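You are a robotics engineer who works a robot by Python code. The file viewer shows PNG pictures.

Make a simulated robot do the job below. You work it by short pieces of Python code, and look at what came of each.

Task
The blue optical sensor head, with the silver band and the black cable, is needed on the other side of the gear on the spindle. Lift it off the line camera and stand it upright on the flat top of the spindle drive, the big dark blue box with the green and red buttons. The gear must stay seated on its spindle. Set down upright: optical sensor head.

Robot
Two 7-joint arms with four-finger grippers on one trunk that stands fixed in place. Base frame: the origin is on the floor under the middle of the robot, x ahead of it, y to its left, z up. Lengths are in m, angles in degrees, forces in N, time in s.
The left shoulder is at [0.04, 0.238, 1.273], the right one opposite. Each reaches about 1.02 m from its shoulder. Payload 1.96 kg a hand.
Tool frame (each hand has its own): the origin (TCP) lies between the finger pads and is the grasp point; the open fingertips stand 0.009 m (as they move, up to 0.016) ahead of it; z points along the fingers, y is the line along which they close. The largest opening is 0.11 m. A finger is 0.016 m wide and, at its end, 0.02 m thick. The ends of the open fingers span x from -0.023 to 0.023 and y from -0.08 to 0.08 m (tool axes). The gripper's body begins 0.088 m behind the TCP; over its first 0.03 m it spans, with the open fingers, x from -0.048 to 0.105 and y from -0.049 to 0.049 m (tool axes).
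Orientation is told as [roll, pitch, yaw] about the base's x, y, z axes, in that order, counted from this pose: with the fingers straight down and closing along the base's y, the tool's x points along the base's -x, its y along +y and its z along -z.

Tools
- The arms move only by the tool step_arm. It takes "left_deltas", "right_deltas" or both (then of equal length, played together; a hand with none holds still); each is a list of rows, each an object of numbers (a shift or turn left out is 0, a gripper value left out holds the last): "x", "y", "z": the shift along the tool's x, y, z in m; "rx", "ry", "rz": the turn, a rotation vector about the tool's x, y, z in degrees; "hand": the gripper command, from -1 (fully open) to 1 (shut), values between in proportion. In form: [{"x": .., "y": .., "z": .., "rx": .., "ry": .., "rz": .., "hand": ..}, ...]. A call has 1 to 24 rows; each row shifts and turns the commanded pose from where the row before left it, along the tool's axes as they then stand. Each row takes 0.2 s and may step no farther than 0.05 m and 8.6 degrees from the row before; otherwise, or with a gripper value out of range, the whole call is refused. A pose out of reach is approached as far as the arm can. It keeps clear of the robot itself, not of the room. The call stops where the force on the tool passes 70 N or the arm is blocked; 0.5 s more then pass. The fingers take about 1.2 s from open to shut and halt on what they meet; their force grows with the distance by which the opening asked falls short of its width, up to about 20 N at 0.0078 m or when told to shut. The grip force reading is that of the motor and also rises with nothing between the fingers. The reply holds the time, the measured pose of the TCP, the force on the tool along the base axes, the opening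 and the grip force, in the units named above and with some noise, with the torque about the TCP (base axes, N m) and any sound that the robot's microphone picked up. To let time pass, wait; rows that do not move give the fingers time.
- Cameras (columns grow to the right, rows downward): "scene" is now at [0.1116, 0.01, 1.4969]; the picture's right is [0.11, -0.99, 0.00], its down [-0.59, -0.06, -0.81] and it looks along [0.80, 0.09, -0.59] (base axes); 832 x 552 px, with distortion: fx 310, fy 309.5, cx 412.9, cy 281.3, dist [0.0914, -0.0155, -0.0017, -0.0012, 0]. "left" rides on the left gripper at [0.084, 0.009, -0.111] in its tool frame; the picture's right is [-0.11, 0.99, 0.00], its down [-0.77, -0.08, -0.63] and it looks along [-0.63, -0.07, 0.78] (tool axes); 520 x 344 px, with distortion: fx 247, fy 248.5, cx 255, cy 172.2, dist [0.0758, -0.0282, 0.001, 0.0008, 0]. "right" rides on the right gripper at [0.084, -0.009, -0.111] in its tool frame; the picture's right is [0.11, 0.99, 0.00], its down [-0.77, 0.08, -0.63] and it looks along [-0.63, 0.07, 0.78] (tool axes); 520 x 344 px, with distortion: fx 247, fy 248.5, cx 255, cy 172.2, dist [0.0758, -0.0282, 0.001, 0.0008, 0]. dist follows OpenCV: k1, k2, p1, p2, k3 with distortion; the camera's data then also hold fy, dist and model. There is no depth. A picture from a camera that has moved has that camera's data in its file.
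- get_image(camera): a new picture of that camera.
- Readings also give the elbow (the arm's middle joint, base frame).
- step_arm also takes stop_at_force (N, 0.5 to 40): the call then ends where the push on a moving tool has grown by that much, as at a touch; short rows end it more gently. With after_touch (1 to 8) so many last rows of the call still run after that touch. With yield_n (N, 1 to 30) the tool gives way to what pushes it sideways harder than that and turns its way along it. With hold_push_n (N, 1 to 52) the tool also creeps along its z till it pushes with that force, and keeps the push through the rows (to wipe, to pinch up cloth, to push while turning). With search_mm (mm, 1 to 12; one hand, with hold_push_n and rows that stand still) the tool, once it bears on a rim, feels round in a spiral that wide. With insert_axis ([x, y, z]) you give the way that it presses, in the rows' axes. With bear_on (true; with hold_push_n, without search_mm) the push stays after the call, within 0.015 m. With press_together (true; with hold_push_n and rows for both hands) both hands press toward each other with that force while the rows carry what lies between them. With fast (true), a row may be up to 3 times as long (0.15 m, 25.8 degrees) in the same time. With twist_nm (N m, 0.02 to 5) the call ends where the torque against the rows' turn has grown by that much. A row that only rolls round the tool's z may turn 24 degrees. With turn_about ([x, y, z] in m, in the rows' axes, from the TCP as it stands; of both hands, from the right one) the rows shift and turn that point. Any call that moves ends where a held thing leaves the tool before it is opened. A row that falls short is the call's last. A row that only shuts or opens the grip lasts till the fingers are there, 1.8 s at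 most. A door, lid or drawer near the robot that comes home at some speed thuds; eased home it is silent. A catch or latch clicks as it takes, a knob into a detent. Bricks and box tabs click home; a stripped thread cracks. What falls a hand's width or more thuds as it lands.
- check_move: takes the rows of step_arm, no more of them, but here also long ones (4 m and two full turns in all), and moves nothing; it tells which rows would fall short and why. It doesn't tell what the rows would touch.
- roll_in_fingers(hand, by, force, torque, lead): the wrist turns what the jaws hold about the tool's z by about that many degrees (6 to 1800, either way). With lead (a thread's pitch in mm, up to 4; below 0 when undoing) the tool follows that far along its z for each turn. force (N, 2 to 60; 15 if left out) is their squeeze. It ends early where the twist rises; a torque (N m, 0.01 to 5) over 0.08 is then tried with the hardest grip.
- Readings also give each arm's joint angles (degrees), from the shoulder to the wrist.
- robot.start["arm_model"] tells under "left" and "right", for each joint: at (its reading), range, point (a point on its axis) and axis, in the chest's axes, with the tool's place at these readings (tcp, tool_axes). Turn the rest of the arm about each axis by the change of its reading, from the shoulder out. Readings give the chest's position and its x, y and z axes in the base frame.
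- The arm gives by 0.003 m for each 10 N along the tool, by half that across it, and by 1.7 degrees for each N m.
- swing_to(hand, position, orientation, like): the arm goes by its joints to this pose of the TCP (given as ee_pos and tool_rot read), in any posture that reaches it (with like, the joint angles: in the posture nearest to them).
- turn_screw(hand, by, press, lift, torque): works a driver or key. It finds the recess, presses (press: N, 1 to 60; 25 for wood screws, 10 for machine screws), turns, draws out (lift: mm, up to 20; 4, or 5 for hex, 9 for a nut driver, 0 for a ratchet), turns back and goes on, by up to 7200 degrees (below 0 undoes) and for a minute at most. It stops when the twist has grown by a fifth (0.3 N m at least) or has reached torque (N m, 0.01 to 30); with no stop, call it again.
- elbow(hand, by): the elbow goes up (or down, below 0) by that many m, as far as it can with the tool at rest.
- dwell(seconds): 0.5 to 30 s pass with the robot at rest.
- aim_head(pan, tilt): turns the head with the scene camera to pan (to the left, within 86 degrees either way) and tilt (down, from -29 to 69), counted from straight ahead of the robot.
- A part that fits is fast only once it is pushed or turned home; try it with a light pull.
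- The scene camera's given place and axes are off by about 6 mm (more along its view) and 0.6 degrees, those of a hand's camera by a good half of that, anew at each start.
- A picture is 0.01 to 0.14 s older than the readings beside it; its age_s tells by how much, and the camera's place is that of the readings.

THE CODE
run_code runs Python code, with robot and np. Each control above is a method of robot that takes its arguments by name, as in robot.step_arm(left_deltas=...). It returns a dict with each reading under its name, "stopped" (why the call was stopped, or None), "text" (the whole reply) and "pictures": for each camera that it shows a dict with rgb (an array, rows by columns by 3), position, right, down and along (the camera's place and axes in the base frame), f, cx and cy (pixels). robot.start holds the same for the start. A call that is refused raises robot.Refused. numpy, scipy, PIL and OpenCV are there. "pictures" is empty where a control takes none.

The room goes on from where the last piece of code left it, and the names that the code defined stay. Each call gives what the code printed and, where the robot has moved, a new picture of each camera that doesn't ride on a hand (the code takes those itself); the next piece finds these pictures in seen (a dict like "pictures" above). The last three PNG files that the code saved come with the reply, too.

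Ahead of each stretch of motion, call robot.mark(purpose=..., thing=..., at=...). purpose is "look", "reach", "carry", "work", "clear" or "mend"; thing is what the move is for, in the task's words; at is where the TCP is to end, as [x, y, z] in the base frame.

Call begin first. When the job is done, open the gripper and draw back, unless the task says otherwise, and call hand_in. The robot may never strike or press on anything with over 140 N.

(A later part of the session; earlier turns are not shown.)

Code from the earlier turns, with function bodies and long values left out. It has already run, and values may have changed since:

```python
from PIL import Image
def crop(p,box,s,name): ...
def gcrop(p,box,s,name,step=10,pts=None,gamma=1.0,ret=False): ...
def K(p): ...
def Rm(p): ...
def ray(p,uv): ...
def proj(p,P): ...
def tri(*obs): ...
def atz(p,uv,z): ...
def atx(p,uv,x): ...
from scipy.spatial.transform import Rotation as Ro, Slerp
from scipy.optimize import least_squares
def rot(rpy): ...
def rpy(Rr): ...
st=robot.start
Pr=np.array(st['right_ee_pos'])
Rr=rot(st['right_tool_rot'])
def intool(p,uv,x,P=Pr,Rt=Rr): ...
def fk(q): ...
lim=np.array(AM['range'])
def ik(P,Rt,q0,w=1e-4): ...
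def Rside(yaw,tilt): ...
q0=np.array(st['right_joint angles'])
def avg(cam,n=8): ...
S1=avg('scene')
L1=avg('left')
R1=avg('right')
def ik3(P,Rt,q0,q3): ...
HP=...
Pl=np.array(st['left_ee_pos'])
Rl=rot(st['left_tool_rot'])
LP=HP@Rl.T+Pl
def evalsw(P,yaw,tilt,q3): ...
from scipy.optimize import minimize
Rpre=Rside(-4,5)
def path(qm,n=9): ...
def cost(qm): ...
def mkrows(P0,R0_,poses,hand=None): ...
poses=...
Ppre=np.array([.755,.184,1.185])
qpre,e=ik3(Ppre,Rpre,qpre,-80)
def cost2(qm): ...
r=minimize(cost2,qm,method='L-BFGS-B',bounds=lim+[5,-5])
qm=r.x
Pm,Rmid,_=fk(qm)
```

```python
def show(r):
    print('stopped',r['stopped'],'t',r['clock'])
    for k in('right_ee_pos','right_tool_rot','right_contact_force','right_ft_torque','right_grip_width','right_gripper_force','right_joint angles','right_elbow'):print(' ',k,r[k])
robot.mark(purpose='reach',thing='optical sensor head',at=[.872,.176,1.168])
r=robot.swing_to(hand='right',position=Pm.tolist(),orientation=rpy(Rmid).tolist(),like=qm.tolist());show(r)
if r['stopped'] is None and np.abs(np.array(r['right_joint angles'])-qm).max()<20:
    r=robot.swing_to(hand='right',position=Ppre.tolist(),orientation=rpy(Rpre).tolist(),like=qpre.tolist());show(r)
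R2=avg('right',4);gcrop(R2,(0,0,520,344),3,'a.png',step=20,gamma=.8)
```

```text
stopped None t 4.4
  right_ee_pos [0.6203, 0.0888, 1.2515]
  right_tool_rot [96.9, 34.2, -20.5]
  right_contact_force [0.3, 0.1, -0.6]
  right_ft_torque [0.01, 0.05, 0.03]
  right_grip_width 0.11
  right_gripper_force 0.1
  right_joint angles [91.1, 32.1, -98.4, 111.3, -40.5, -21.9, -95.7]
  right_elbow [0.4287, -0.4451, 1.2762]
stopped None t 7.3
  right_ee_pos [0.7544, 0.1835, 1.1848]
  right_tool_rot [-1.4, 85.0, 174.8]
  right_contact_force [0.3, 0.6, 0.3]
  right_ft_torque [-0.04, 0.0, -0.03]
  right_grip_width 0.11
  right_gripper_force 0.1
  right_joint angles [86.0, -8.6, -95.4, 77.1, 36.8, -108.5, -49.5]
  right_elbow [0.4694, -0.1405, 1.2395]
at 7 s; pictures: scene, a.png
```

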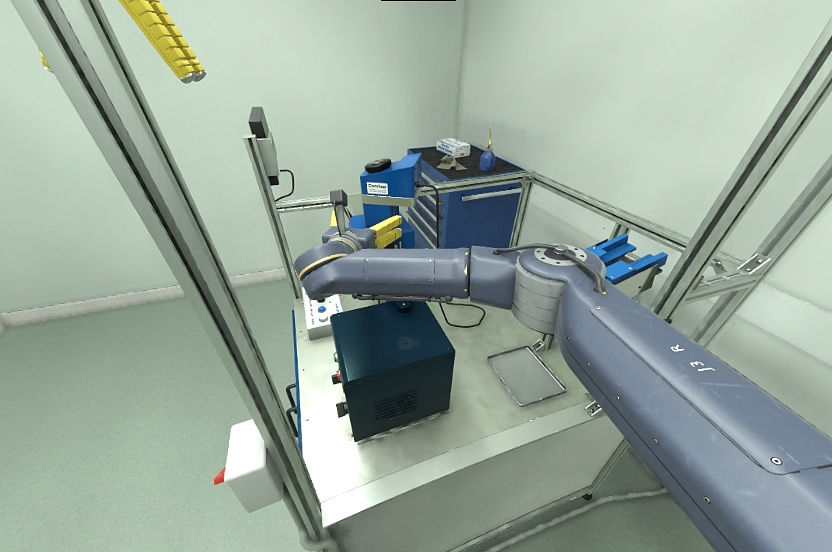

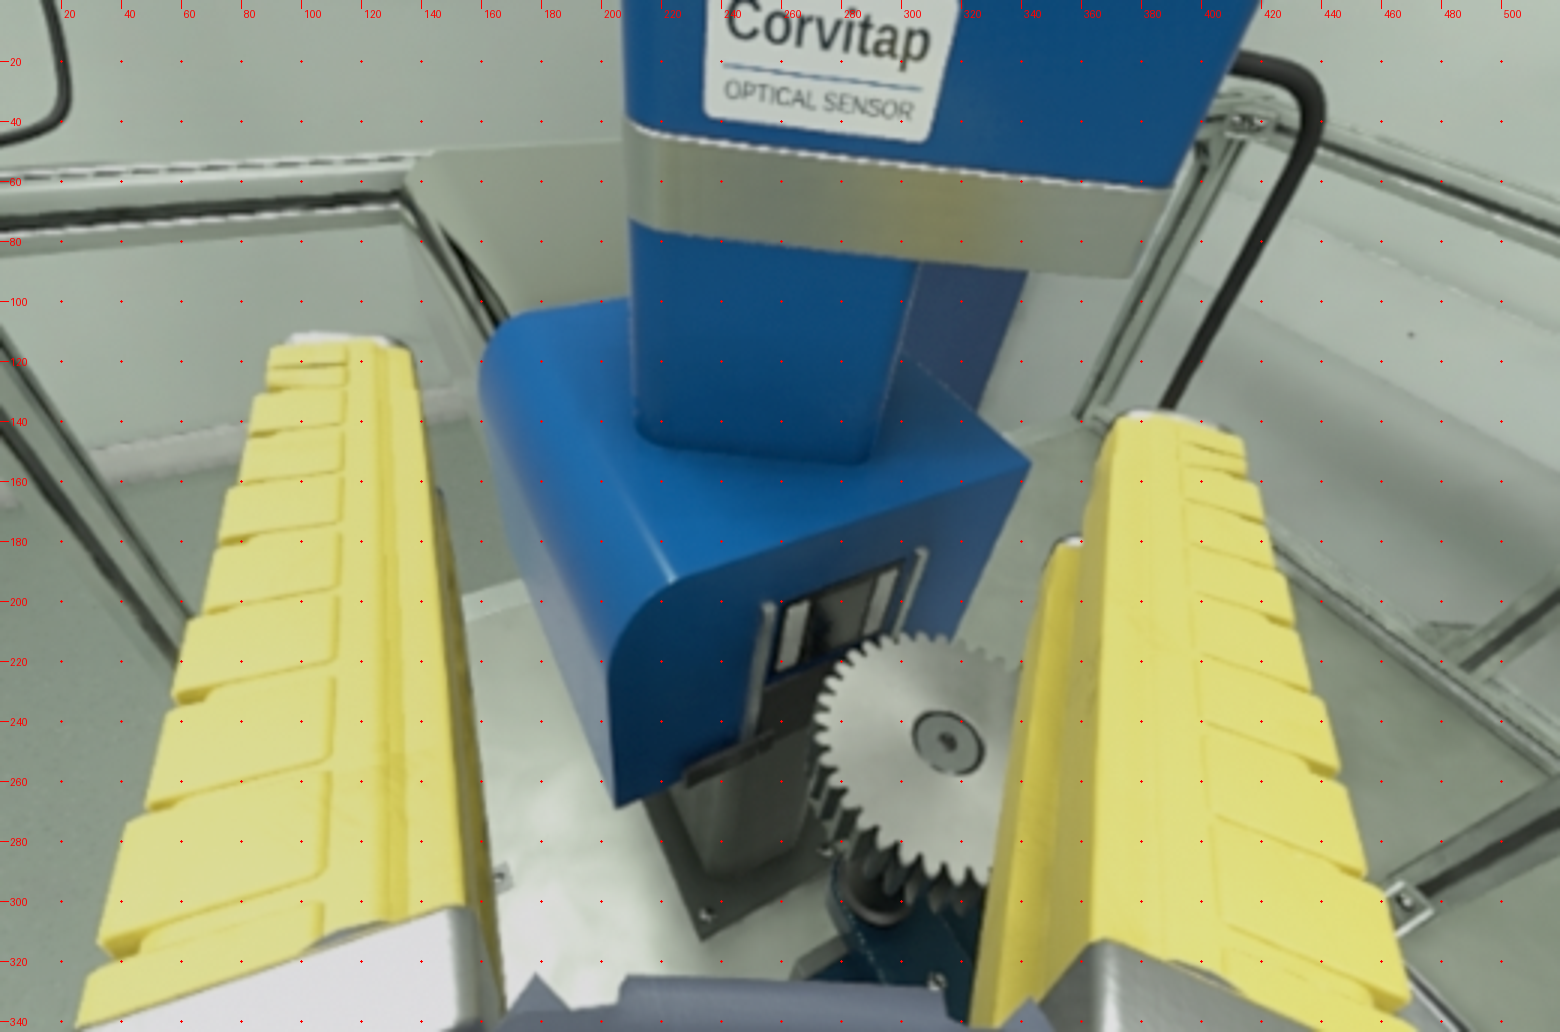

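```python
views={'S':(S1,'s'),'L':(L1,'l'),'R':(R1,'r'),'R2':(R2,'r')}
obs={
'gear':{'S':(395.3,257.8),'L':(96,108.3),'R':(313,229.7),'R2':(315.4,246.6)},
's1':{'S':(403.2,303.5),'L':(99,64.2),'R':(305.2,182.7)},
's2':{'S':(400.6,298.5),'L':(106.5,74.3),'R':(305.2,189),'R2':(311.8,326.7)},
'lc':{'S':(414,230.3),'L':(80,150),'R':(286.5,260),'R2':(343.5,153.8)},
'labbr':{'S':(387.7,194.2),'L':(86,179.8),'R':(319.8,306),'R2':(309,47.3)},
'labbl':{'S':(367,192.8),'R2':(234,38.3)},
'NR':{'S':(447.5,347.5),'R':(279,128.3)},'NL':{'S':(353.2,374.2),'R':(378.2,115.2)},
'FL':{'S':(338.6,314.7),'L':(173.7,52.7)},'FR':{'S':(418.8,297),'L':(96,85),'R':(285,189.7)},
'pinL':{'S':(377.7,245.3),'R':(325.8,247.3),'R2':(255.5,201.5)},
'pinR':{'S':(399.9,242),'R':(301.3,248.7),'R2':(306.5,183.5)},
'base':{'L':(171,85),'R2':(235,304.3)},
'tnr':{'S':(413.3,165.8),'L':(20,205)},'tfr':{'S':(421,152),'L':(44,249)},
'rail':{'S':(322.5,527),'R':(401.5,10)},'led':{'S':(551.5,278.5),'R':(151.5,184)},'cab':{'S':(427.5,286.5),'R':(247,209.3)}}
def corr(p,c):
    o=dict(p);M=Rm(p);o['position']=p['position']+M.T@c[:3];M2=Ro.from_rotvec(c[3:]).as_matrix()@M
    o['right'],o['down'],o['along']=M2;return o
def BA():
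    names=list(obs);X0=np.array([tri(*[(views[v][0],uv) for v,uv in obs[n].items()])[0] for n in names])
    sig=np.r_[[.004,.004,.006],[.007]*3,([.002,.002,.003]+[.004]*3)*2]
    def f(x):
        C=dict(zip('slr',x[:18].reshape(3,6)));X=x[18:].reshape(-1,3)
        V={v:corr(p_,C[c]) for v,(p_,c) in views.items()}
        return np.concatenate([(proj(V[v],X[i])[0]-uv)/.5 for i,n in enumerate(names) for v,uv in obs[n].items()]+[x[:18]/sig])
    s=least_squares(f,np.r_[np.zeros(18),X0.ravel()],x_scale=.005)
    print('rms px',np.sqrt(np.mean(s.fun[:-18]**2))*.5);print(s.x[:18].reshape(3,6))
    sd=np.sqrt(np.diag(np.linalg.inv(s.jac.T@s.jac)))[18:].reshape(-1,3)
    for n,X,e in zip(names,s.x[18:].reshape(-1,3),sd):print(n,X,e)
    return dict(zip('slr',s.x[:18].reshape(3,6))),dict(zip(names,s.x[18:].reshape(-1,3)))
C,XX=BA()
Sc=corr(S1,C['s']);R1c=corr(R1,C['r']);R2c=corr(R2,C['r']);Lc=corr(L1,C['l'])
def onplane(p,uv,P0,n):
    o,d=ray(p,uv);return o+d*((np.array(P0)-o)@n)/(d@n)
n=np.array([np.cos(np.radians(-4)),np.sin(np.radians(-4)),0])
for nm,uv in dict(bandbotL=(222,77),bandbotM=(305,86),bandbotR=(374,92),bandtopL=(220,45),bandtopR=(386,62),footL=(224,149),footR=(284,154),neckR1=(306,88),neckR2=(292,143),neckL1=(209.5,80),neckL2=(211,135)).items():
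    print(nm,onplane(R2c,uv,XX['labbr'],n),onplane(R2c,uv,XX['labbr']+.008*n,n))
print(atz(R2c,(224,149),XX['lc'][2]),atz(R2c,(284,154),XX['lc'][2]),atz(R2c,(240,187),XX['lc'][2]))
gcrop(R2,(190,20,400,180),7,'a.png',gamma=.7)
S2=avg('scene',4);gcrop(S2,(285,170,445,315),8,'b.png',gamma=.8)
```

```text
rms px 0.17198889400707718
[[-0.0011 -0.0015  0.0015 -0.0019 -0.0031 -0.0056]
 [-0.0003 -0.0005  0.0005 -0.0029  0.0012  0.0011]
 [-0.0004 -0.001  -0.0007  0.0007  0.0006  0.0011]]
gear [0.7573 0.1226 1.0935] [0.0019 0.0007 0.0023]
s1 [0.7052 0.0975 0.9925] [0.002  0.001  0.0026]
s2 [0.7256 0.1065 0.9919] [0.0018 0.0008 0.0026]
lc [0.8381 0.0847 1.13  ] [0.0023 0.0008 0.0021]
labbr [0.832  0.1469 1.2254] [0.0023 0.0009 0.0018]
labbl [0.8355 0.198  1.2255] [0.0059 0.001  0.0024]
NR [ 0.593  -0.0154  0.9685] [0.0031 0.0013 0.0046]
NL [0.5012 0.1742 0.9703] [0.0025 0.002  0.0042]
FL [0.6687 0.2556 0.9742] [0.002  0.0013 0.003 ]
FR [0.7604 0.0649 0.9724] [0.0023 0.001  0.0028]
pinL [0.795  0.1728 1.1047] [0.0024 0.0008 0.0025]
pinR [0.8204 0.1194 1.1039] [0.0024 0.0008 0.0024]
base [0.8261 0.1739 0.755 ] [0.0039 0.0015 0.0098]
tnr [0.8312 0.085  1.2921] [0.0026 0.0014 0.0019]
tfr [0.9437 0.0765 1.2944] [0.0035 0.0016 0.0021]
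rail [0.3242 0.2119 0.7375] [0.0021 0.0031 0.0073]
led [ 0.761  -0.2556  1.0558] [0.0064 0.0023 0.0058]
cab [1.1056 0.0559 0.7469] [0.0148 0.0031 0.0129]
bandbotL [0.8361 0.2058 1.1988] [0.8442 0.2061 1.1952]
bandbotM [0.8317 0.1429 1.1988] [0.8396 0.1404 1.1953]
bandbotR [0.828  0.0897 1.1993] [0.8357 0.0849 1.1958]
bandtopL [0.8362 0.2073 1.2204] [0.8443 0.2076 1.2178]
bandtopR [0.8281 0.0914 1.2212] [0.8358 0.0866 1.2186]
footL [0.8359 0.2033 1.1307] [0.844  0.2034 1.1242]
footR [0.8319 0.1461 1.1313] [0.8398 0.1438 1.1249]
neckR1 [0.8316 0.1417 1.1974] [0.8395 0.1392 1.1938]
neckR2 [0.8316 0.1413 1.145 ] [0.8394 0.1387 1.1391]
neckL1 [0.8368 0.2151 1.1954] [0.8448 0.2158 1.1917]
neckL2 [0.8368 0.2151 1.1453] [0.8448 0.2158 1.1394]
[0.8369 0.2033 1.13  ] [0.8336 0.1456 1.13  ] [0.789  0.1886 1.13  ]
at 7 s; pictures: a.png, b.png
```

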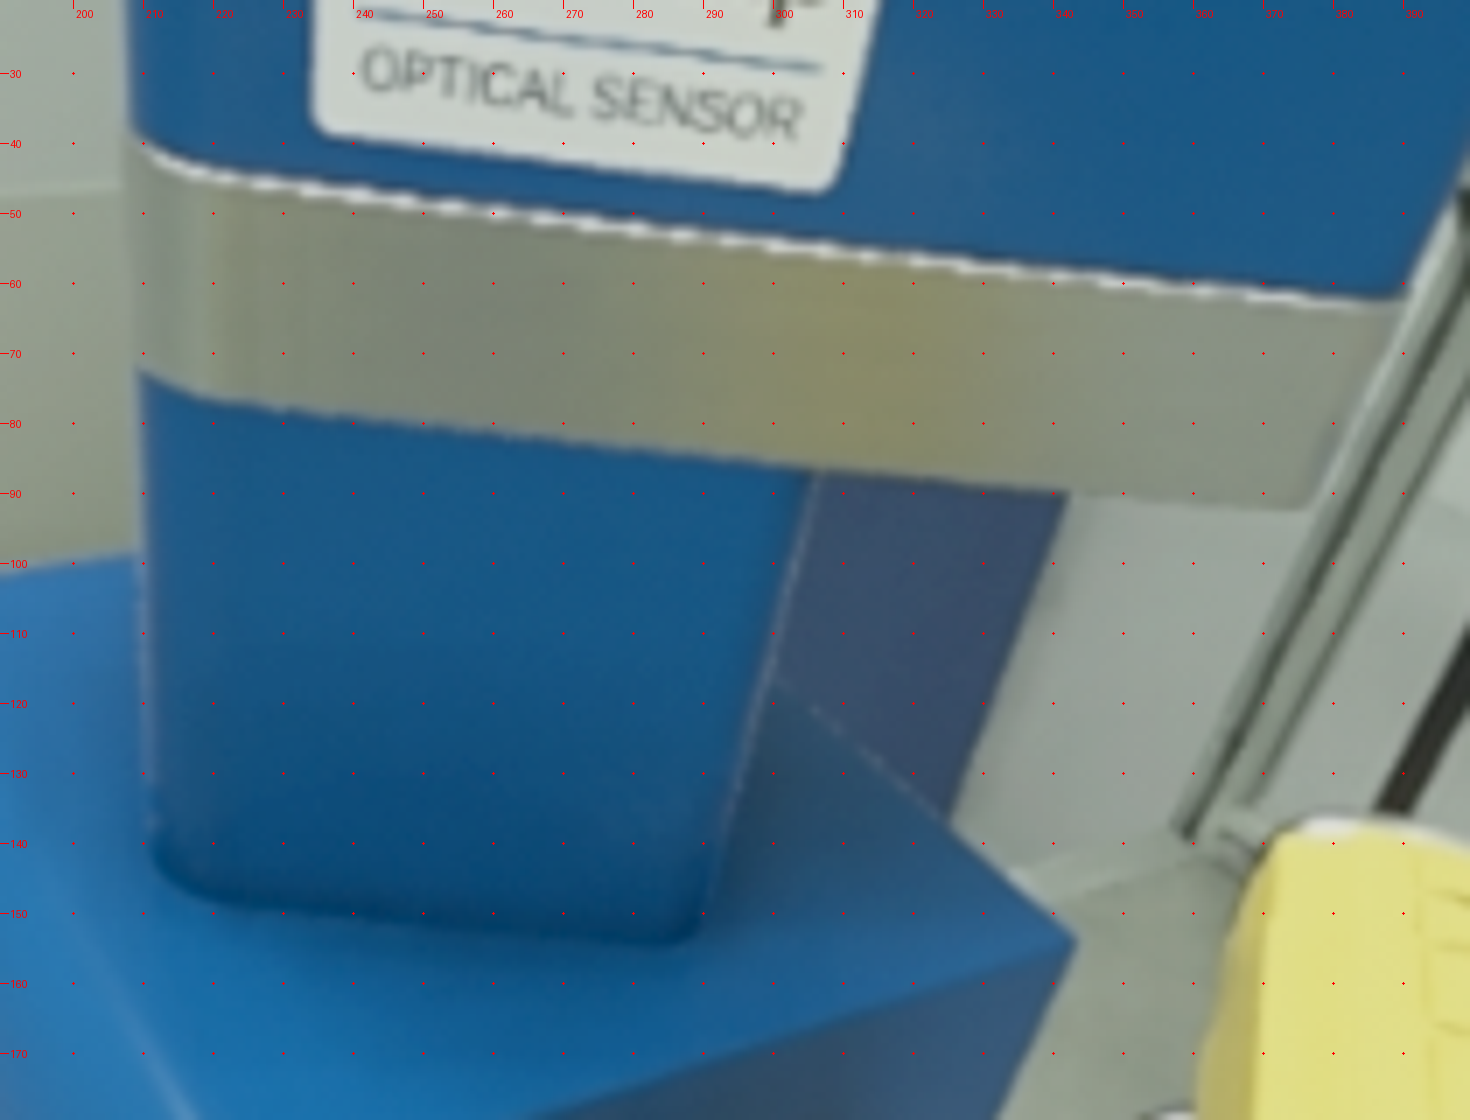

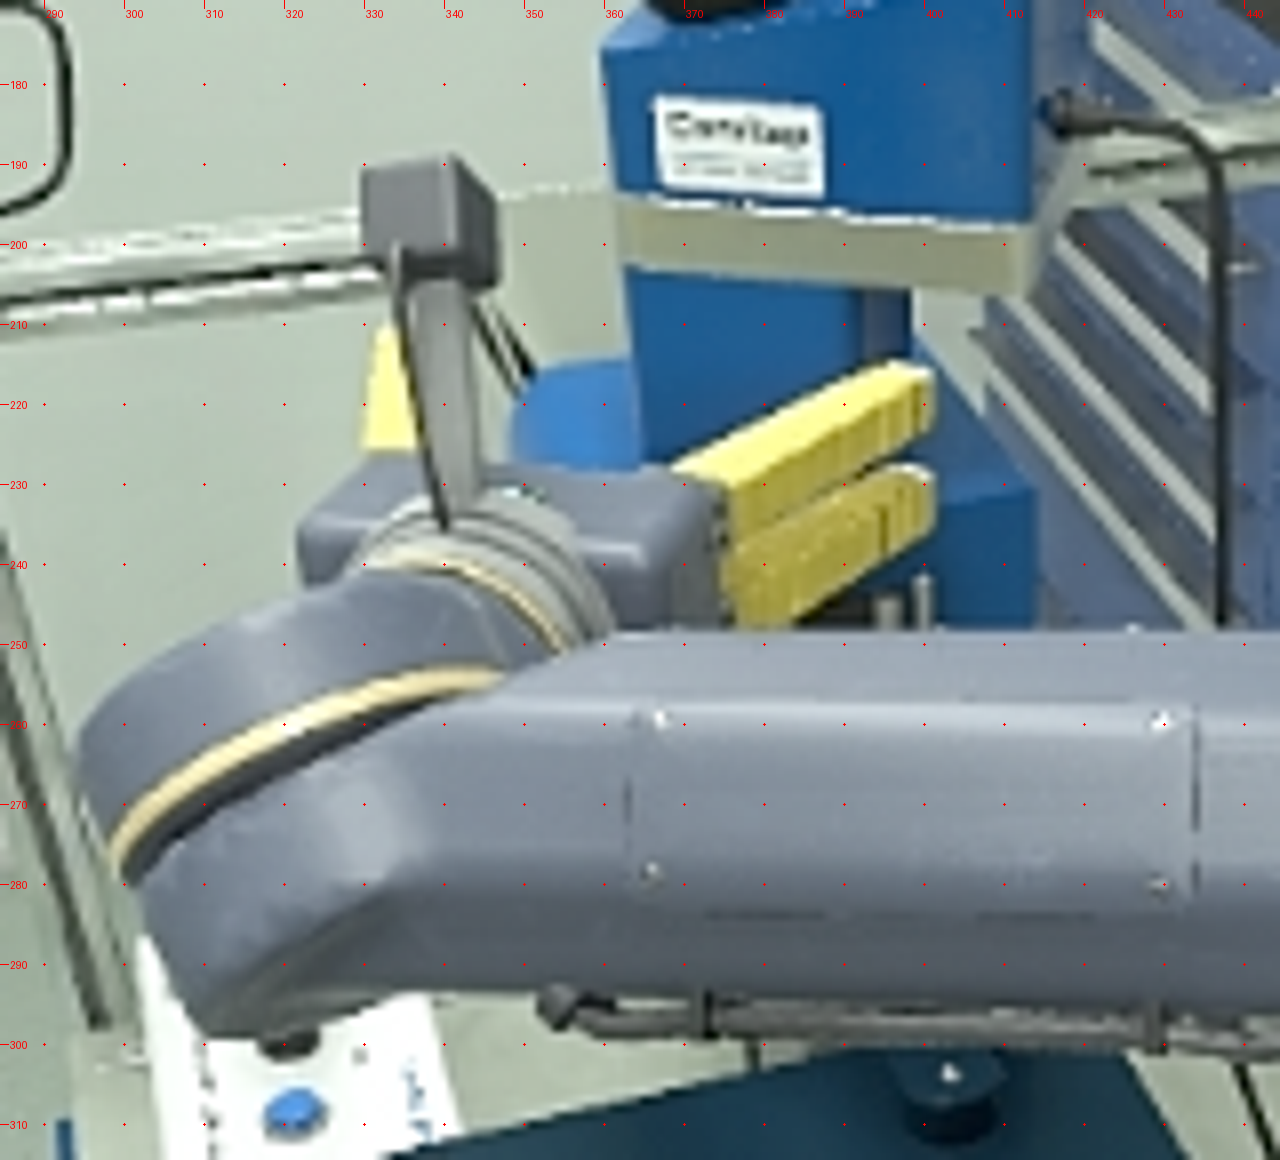

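```python
cur=[Ppre.copy(),Rpre.copy()]
def go(poses,hand=None,**kw):
    rows=mkrows(cur[0],cur[1],poses,hand)
    r=robot.step_arm(right_deltas=rows,**kw)
    if r['stopped'] is None: cur[0],cur[1]=np.array(poses[-1][0]),poses[-1][1]
    else: cur[0],cur[1]=np.array(r['right_ee_pos']),rot(r['right_tool_rot'])
    return r
Rg=Rside(-5,5);Pg=np.array([.870,.1755,1.169])
poses=[([.765,.1835,1.180],Rside(-4.2,5)),([.785,.182,1.173],Rside(-4.6,5)),([.808,.1802,1.1695],Rg),([.828,.1787,1.169],Rg),([.842,.1776,1.169],Rg)]
r=go(poses);show(r)
if r['stopped'] is None and np.linalg.norm(r['right_contact_force'])<3:
    r=go([([.856,.1765,1.169],Rg),(Pg,Rg)],stop_at_force=4);show(r)
R3=avg('right',4);gcrop(R3,(0,0,520,344),3,'a.png',step=20,gamma=.8)
S3=avg('scene',4);gcrop(S3,(310,140,460,290),8,'b.png',gamma=.8)
```

```text
stopped None t 8.7
  right_ee_pos [0.8433, 0.1785, 1.1698]
  right_tool_rot [-0.7, 85.1, 174.4]
  right_contact_force [0.6, -0.7, -0.1]
  right_ft_torque [0.02, 0.02, 0.01]
  right_grip_width 0.11
  right_gripper_force 0.2
  right_joint angles [87.0, -13.1, -100.4, 55.6, 30.7, -86.9, -56.0]
  right_elbow [0.4642, -0.1058, 1.2432]
stopped None t 10.2
  right_ee_pos [0.8703, 0.1769, 1.1709]
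  right_tool_rot [-1.4, 85.1, 173.7]
  right_contact_force [-0.5, -0.2, 0.4]
  right_ft_torque [0.0, -0.01, 0.03]
  right_grip_width 0.11
  right_gripper_force 0.1
  right_joint angles [87.1, -15.6, -101.8, 46.8, 28.9, -78.8, -58.8]
  right_elbow [0.454, -0.0861, 1.2455]
at 10 s; pictures: scene, a.png, b.png
```

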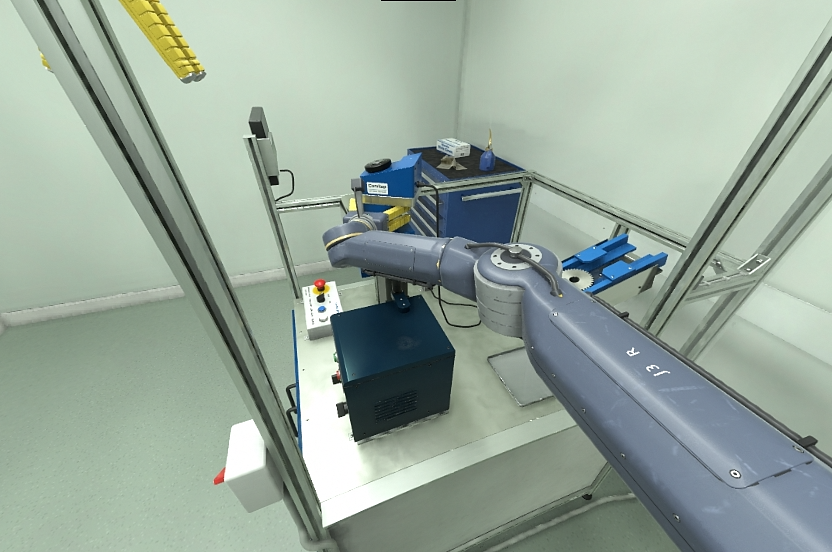

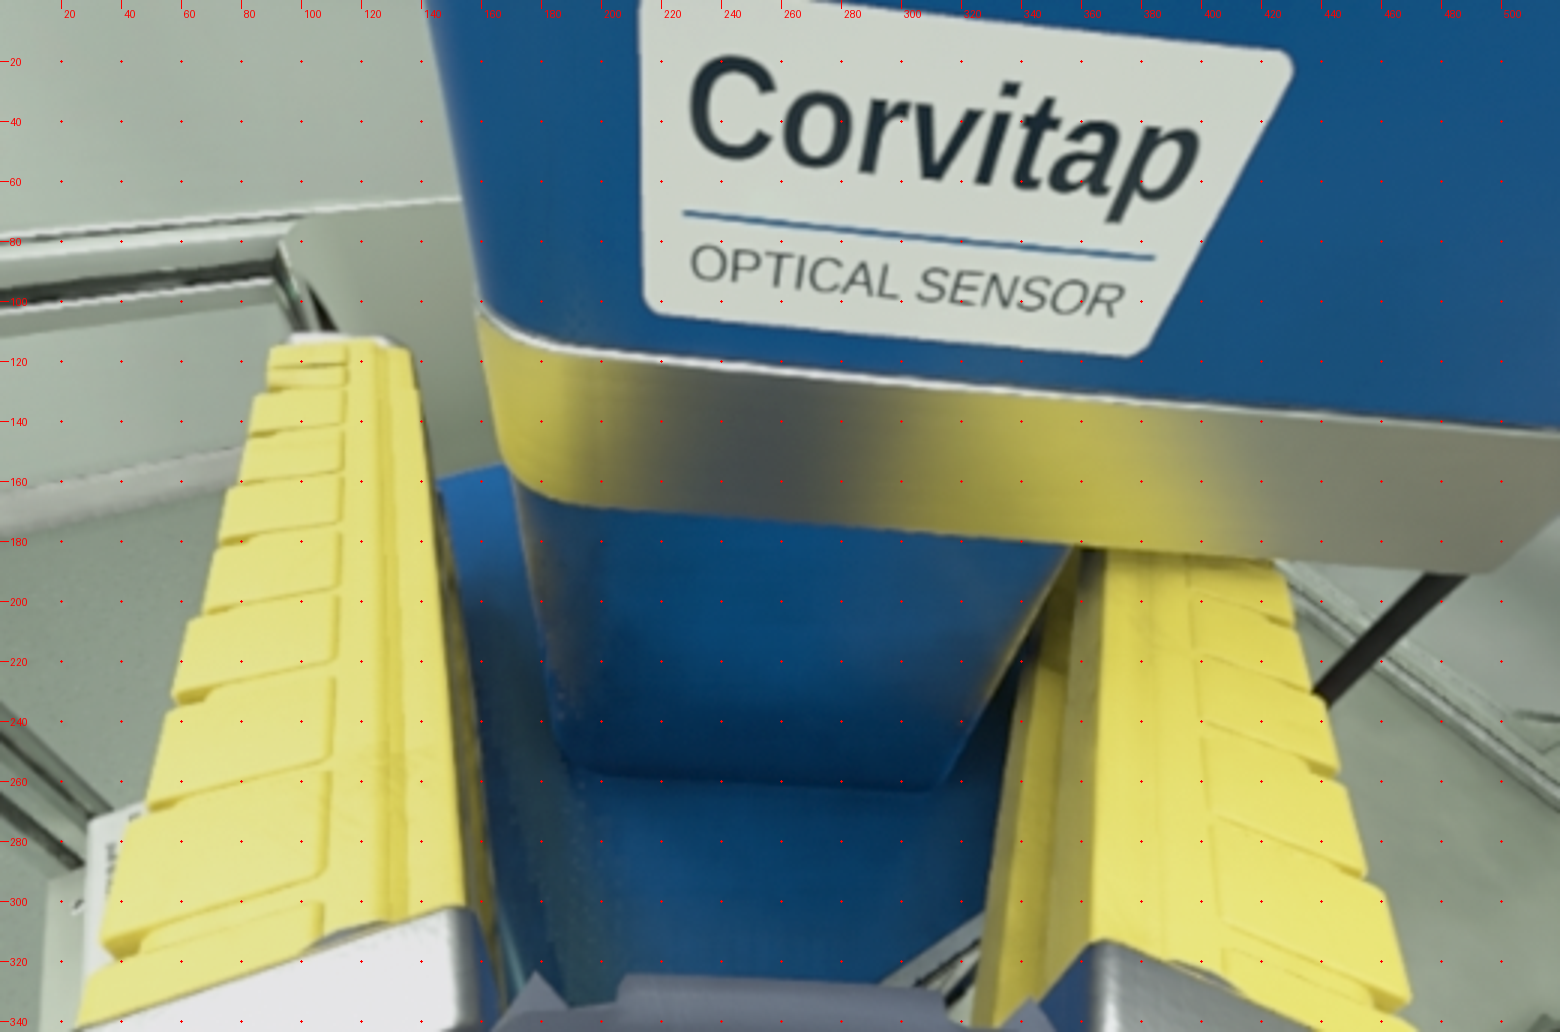

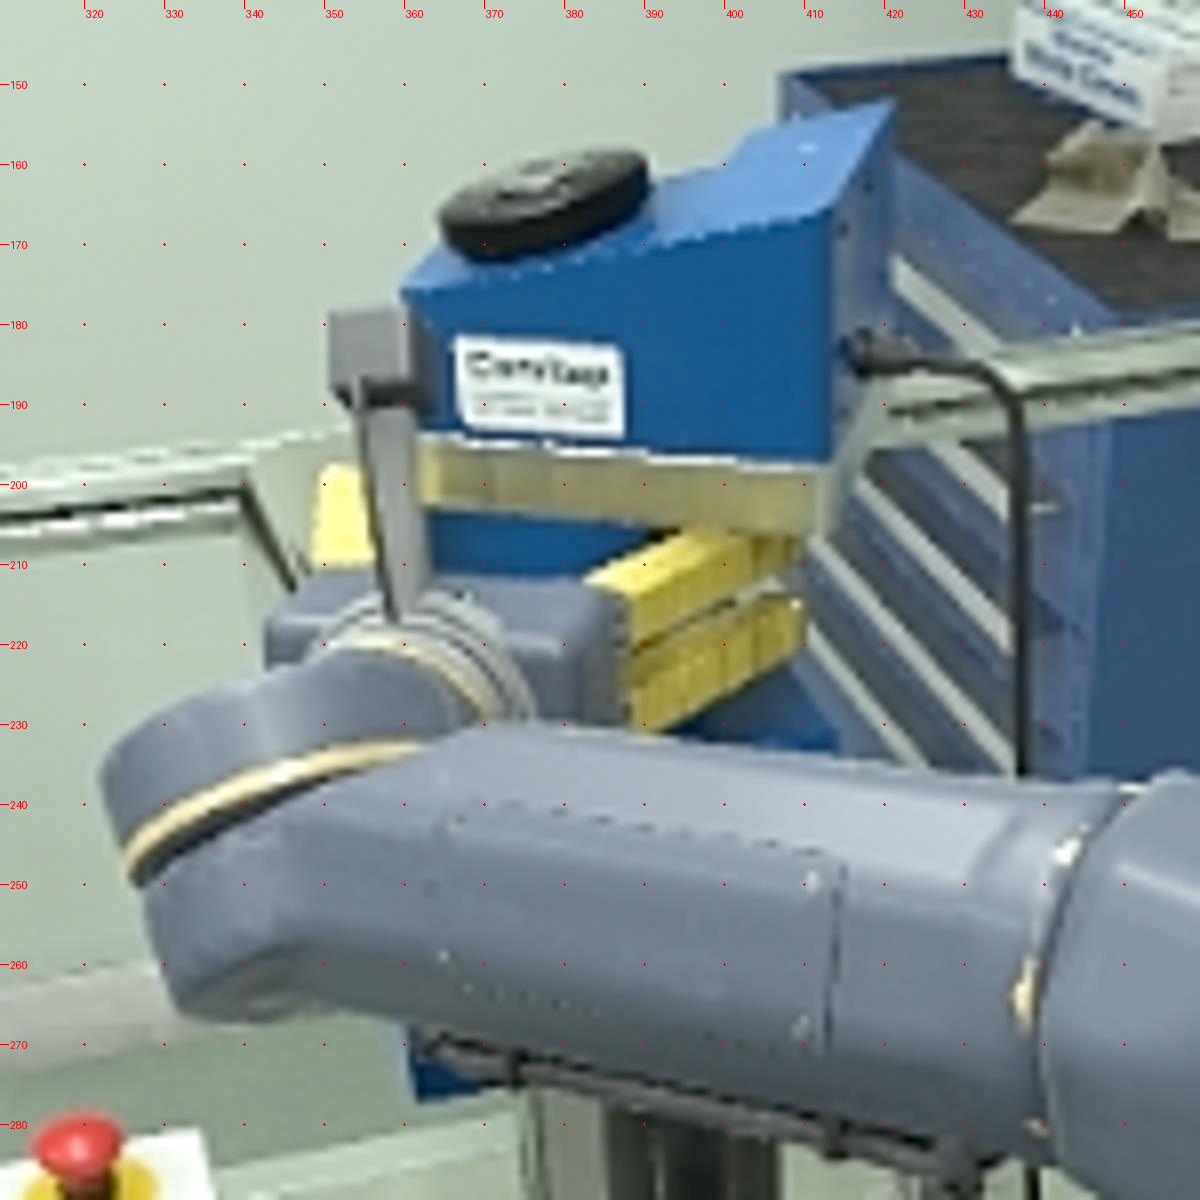

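```python
r=robot.step_arm(right_deltas=[{'hand':1}]);show(r);rG=r
R4=avg('right',2)
if r['right_grip_width']>.06 and r['right_gripper_force']>10:
    robot.mark(purpose='carry',thing='optical sensor head',at=[.605,.105,1.012])
    r=go([(Pg+[0,0,.005],Rg),(Pg+[-.001,0,.013],Rg),(Pg+[-.002,0,.022],Rg),(Pg+[-.004,0,.03],Rg)]);show(r)
R5=avg('right',2)
Image.fromarray(np.vstack([R4['rgb'],R5['rgb']])).resize((1040,1376)).save('a.png')
S3=avg('scene',4);gcrop(S3,(310,120,460,270),8,'b.png',gamma=.8)
```

```text
stopped None t 11.6
  right_ee_pos [0.8706, 0.1765, 1.1709]
  right_tool_rot [-0.3, 85.2, 174.6]
  right_contact_force [-1.8, 0.4, 0.6]
  right_ft_torque [-0.05, -0.05, -0.02]
  right_grip_width 0.0788
  right_gripper_force 18.1
  right_joint angles [87.1, -15.6, -101.8, 46.8, 28.8, -78.7, -58.9]
  right_elbow [0.454, -0.0861, 1.2455]
stopped None t 13.0
  right_ee_pos [0.8651, 0.1766, 1.1995]
  right_tool_rot [-4.1, 84.8, 171.0]
  right_contact_force [-0.2, 0.3, -12.0]
  right_ft_torque [0.37, 0.07, -0.01]
  right_grip_width 0.0788
  right_gripper_force 17.7
  right_joint angles [89.9, -14.5, -100.9, 50.2, 32.4, -81.2, -59.4]
  right_elbow [0.4596, -0.0947, 1.2634]
at 13 s; pictures: scene, a.png, b.png
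```

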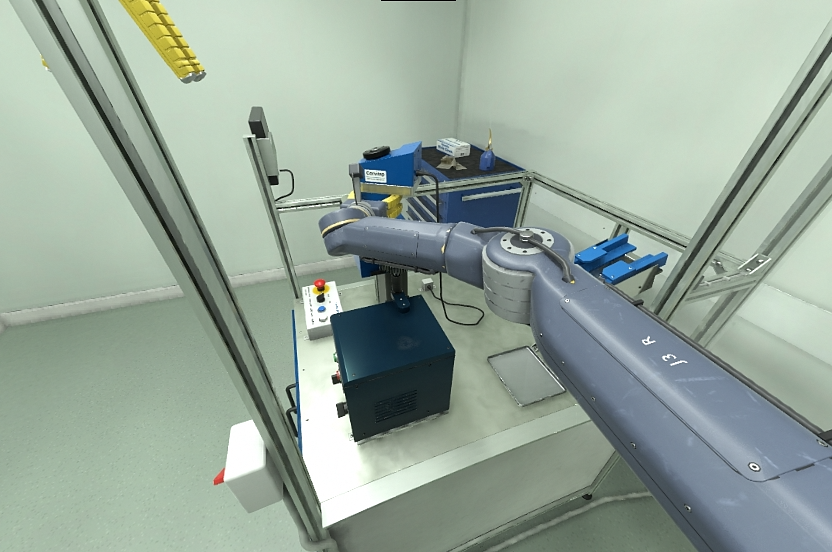

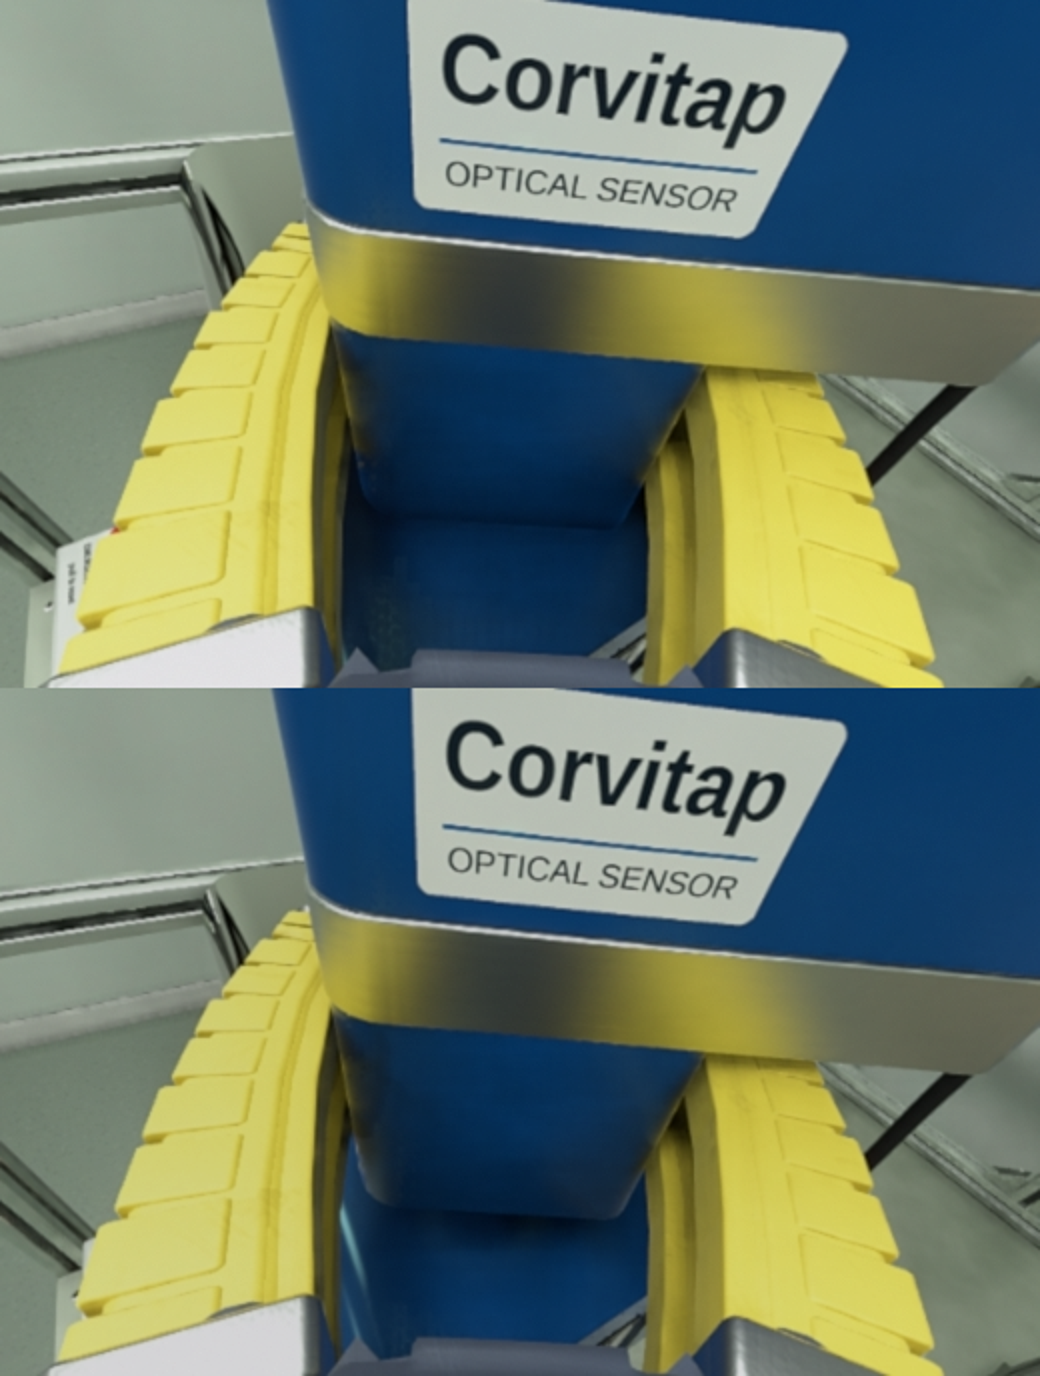

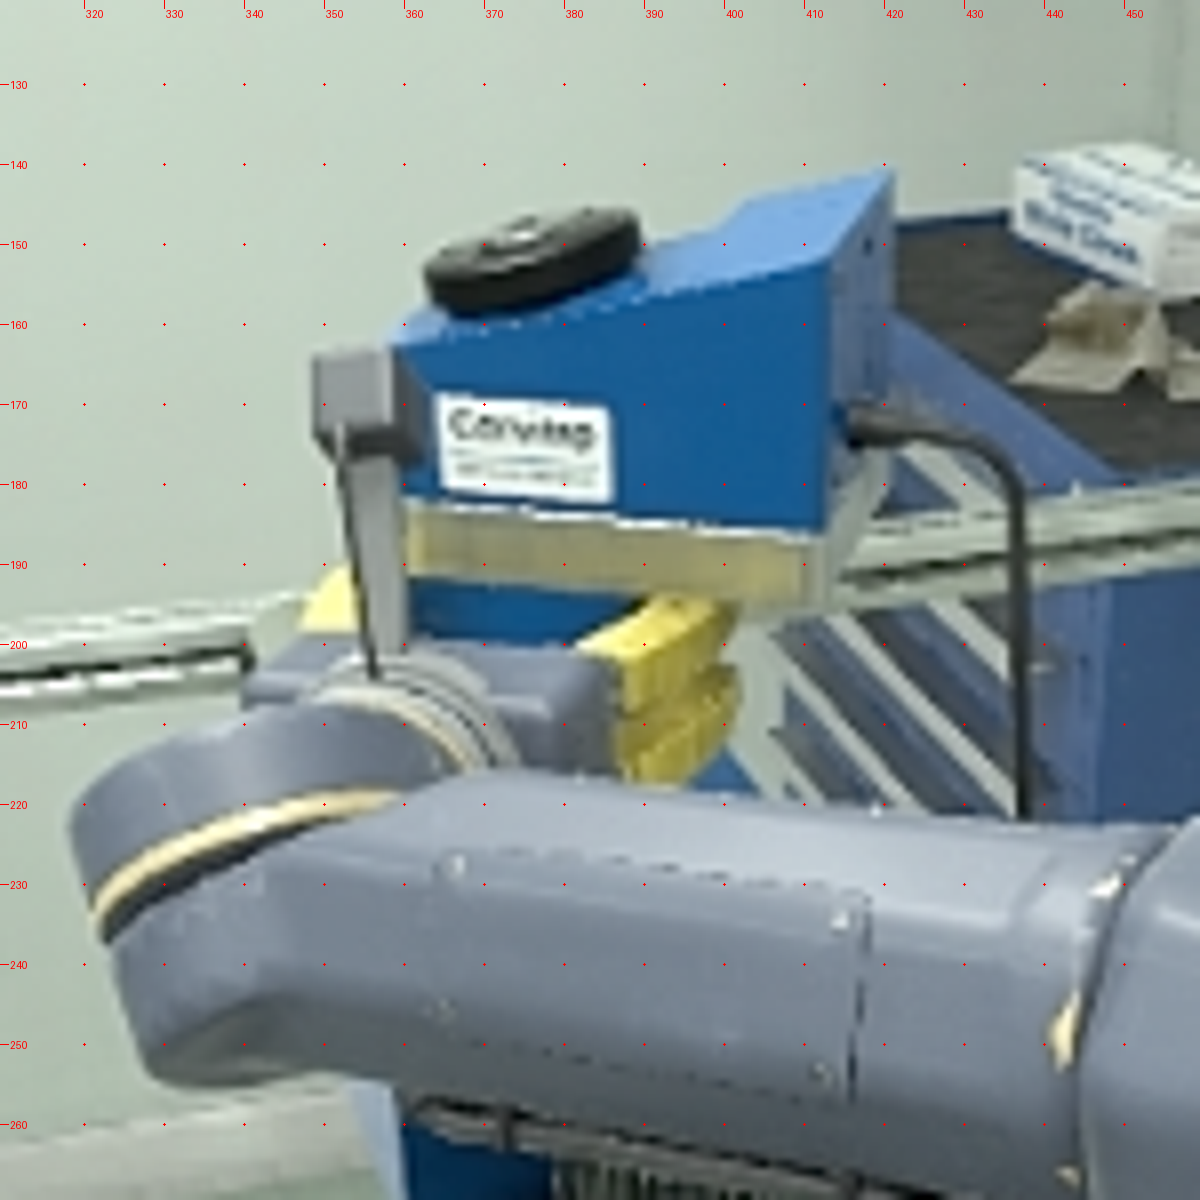

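```python
eu=((XX['FR']-XX['NR'])+(XX['FL']-XX['NL']))*[1,1,0];eu/=np.linalg.norm(eu);ev=np.array([-eu[1],eu[0],0]);yawD=np.degrees(np.arctan2(eu[1],eu[0]))
O=tri((Sc,(454.3,349.7)),(R1c,(273.5,124.3)))[0];print(O,yawD);O[2]=0
uvz=lambda P:np.array([(P-O)@eu,(P-O)@ev,P[2]])
print('gear',uvz(XX['gear']),'s1',uvz(XX['s1']),'now',uvz(cur[0]))
Pp=O+.075*eu+.12*ev+[0,0,1.012];yawP=yawD-3
a=uvz(cur[0])
# straight back over the gear, rounded into a vertical descent
c0=np.array([.15,.11,1.2]);c1=np.array([.075,.12,1.2]);c2=np.array([.075,.12,1.125]);end=np.array([.075,.12,1.028])
t=np.linspace(0,1,40)[:,None]
pl=np.vstack([a+(c0-a)*t,((1-t)**2*c0+2*t*(1-t)*c1+t**2*c2)[1:],(c2+(end-c2)*t)[1:]])
sl=np.r_[0,np.cumsum(np.linalg.norm(np.diff(pl,axis=0),axis=1))]
N=20;w=np.minimum(1,np.minimum(np.arange(1,N+1),np.arange(N,0,-1))/5.);ss=np.cumsum(w)/w.sum()*sl[-1]
poses=[]
for s in ss:
    q=np.array([np.interp(s,sl,pl[:,i]) for i in range(3)]);f=min(1,s/.30);f=f*f*(3-2*f)
    poses.append((O+q[0]*eu+q[1]*ev+[0,0,q[2]],Rside(-5+(yawP+5)*f,5-.3*f)))
print(Pp,poses[-1][0],sl[-1])
ck=robot.check_move(right_deltas=mkrows(cur[0],cur[1],poses))['text'];print(ck)
if 'every row' in ck:
    robot.mark(purpose='carry',thing='optical sensor head',at=Pp.tolist())
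    r=go(poses);show(r)
R6=avg('right',2);gcrop(R6,(0,0,520,344),3,'a.png',step=20,gamma=.7)
S4=avg('scene',4);gcrop(S4,(310,220,520,470),5,'b.png',gamma=.7,step=20)
```

```text
[ 0.5873 -0.0306  0.9691] 25.77018219629646
gear [0.2197 0.064  1.0935] s1 [0.1619 0.0641 0.9925] now [0.3406 0.0644 1.199 ]
[0.6027 0.1101 1.012 ] [0.6027 0.1101 1.028 ] 0.415233158930819
every row is in reach
stopped None t 17.4
  right_ee_pos [0.6033, 0.1095, 1.0265]
  right_tool_rot [0.9, 85.0, -156.4]
  right_contact_force [-0.6, 0.6, -11.4]
  right_ft_torque [0.19, 0.23, -0.02]
  right_grip_width 0.0788
  right_gripper_force 18.6
  right_joint angles [76.1, 11.6, -111.8, 113.4, 11.6, -101.0, -43.0]
  right_elbow [0.4641, -0.2973, 1.1565]
at 17 s; pictures: scene, a.png, b.png
```

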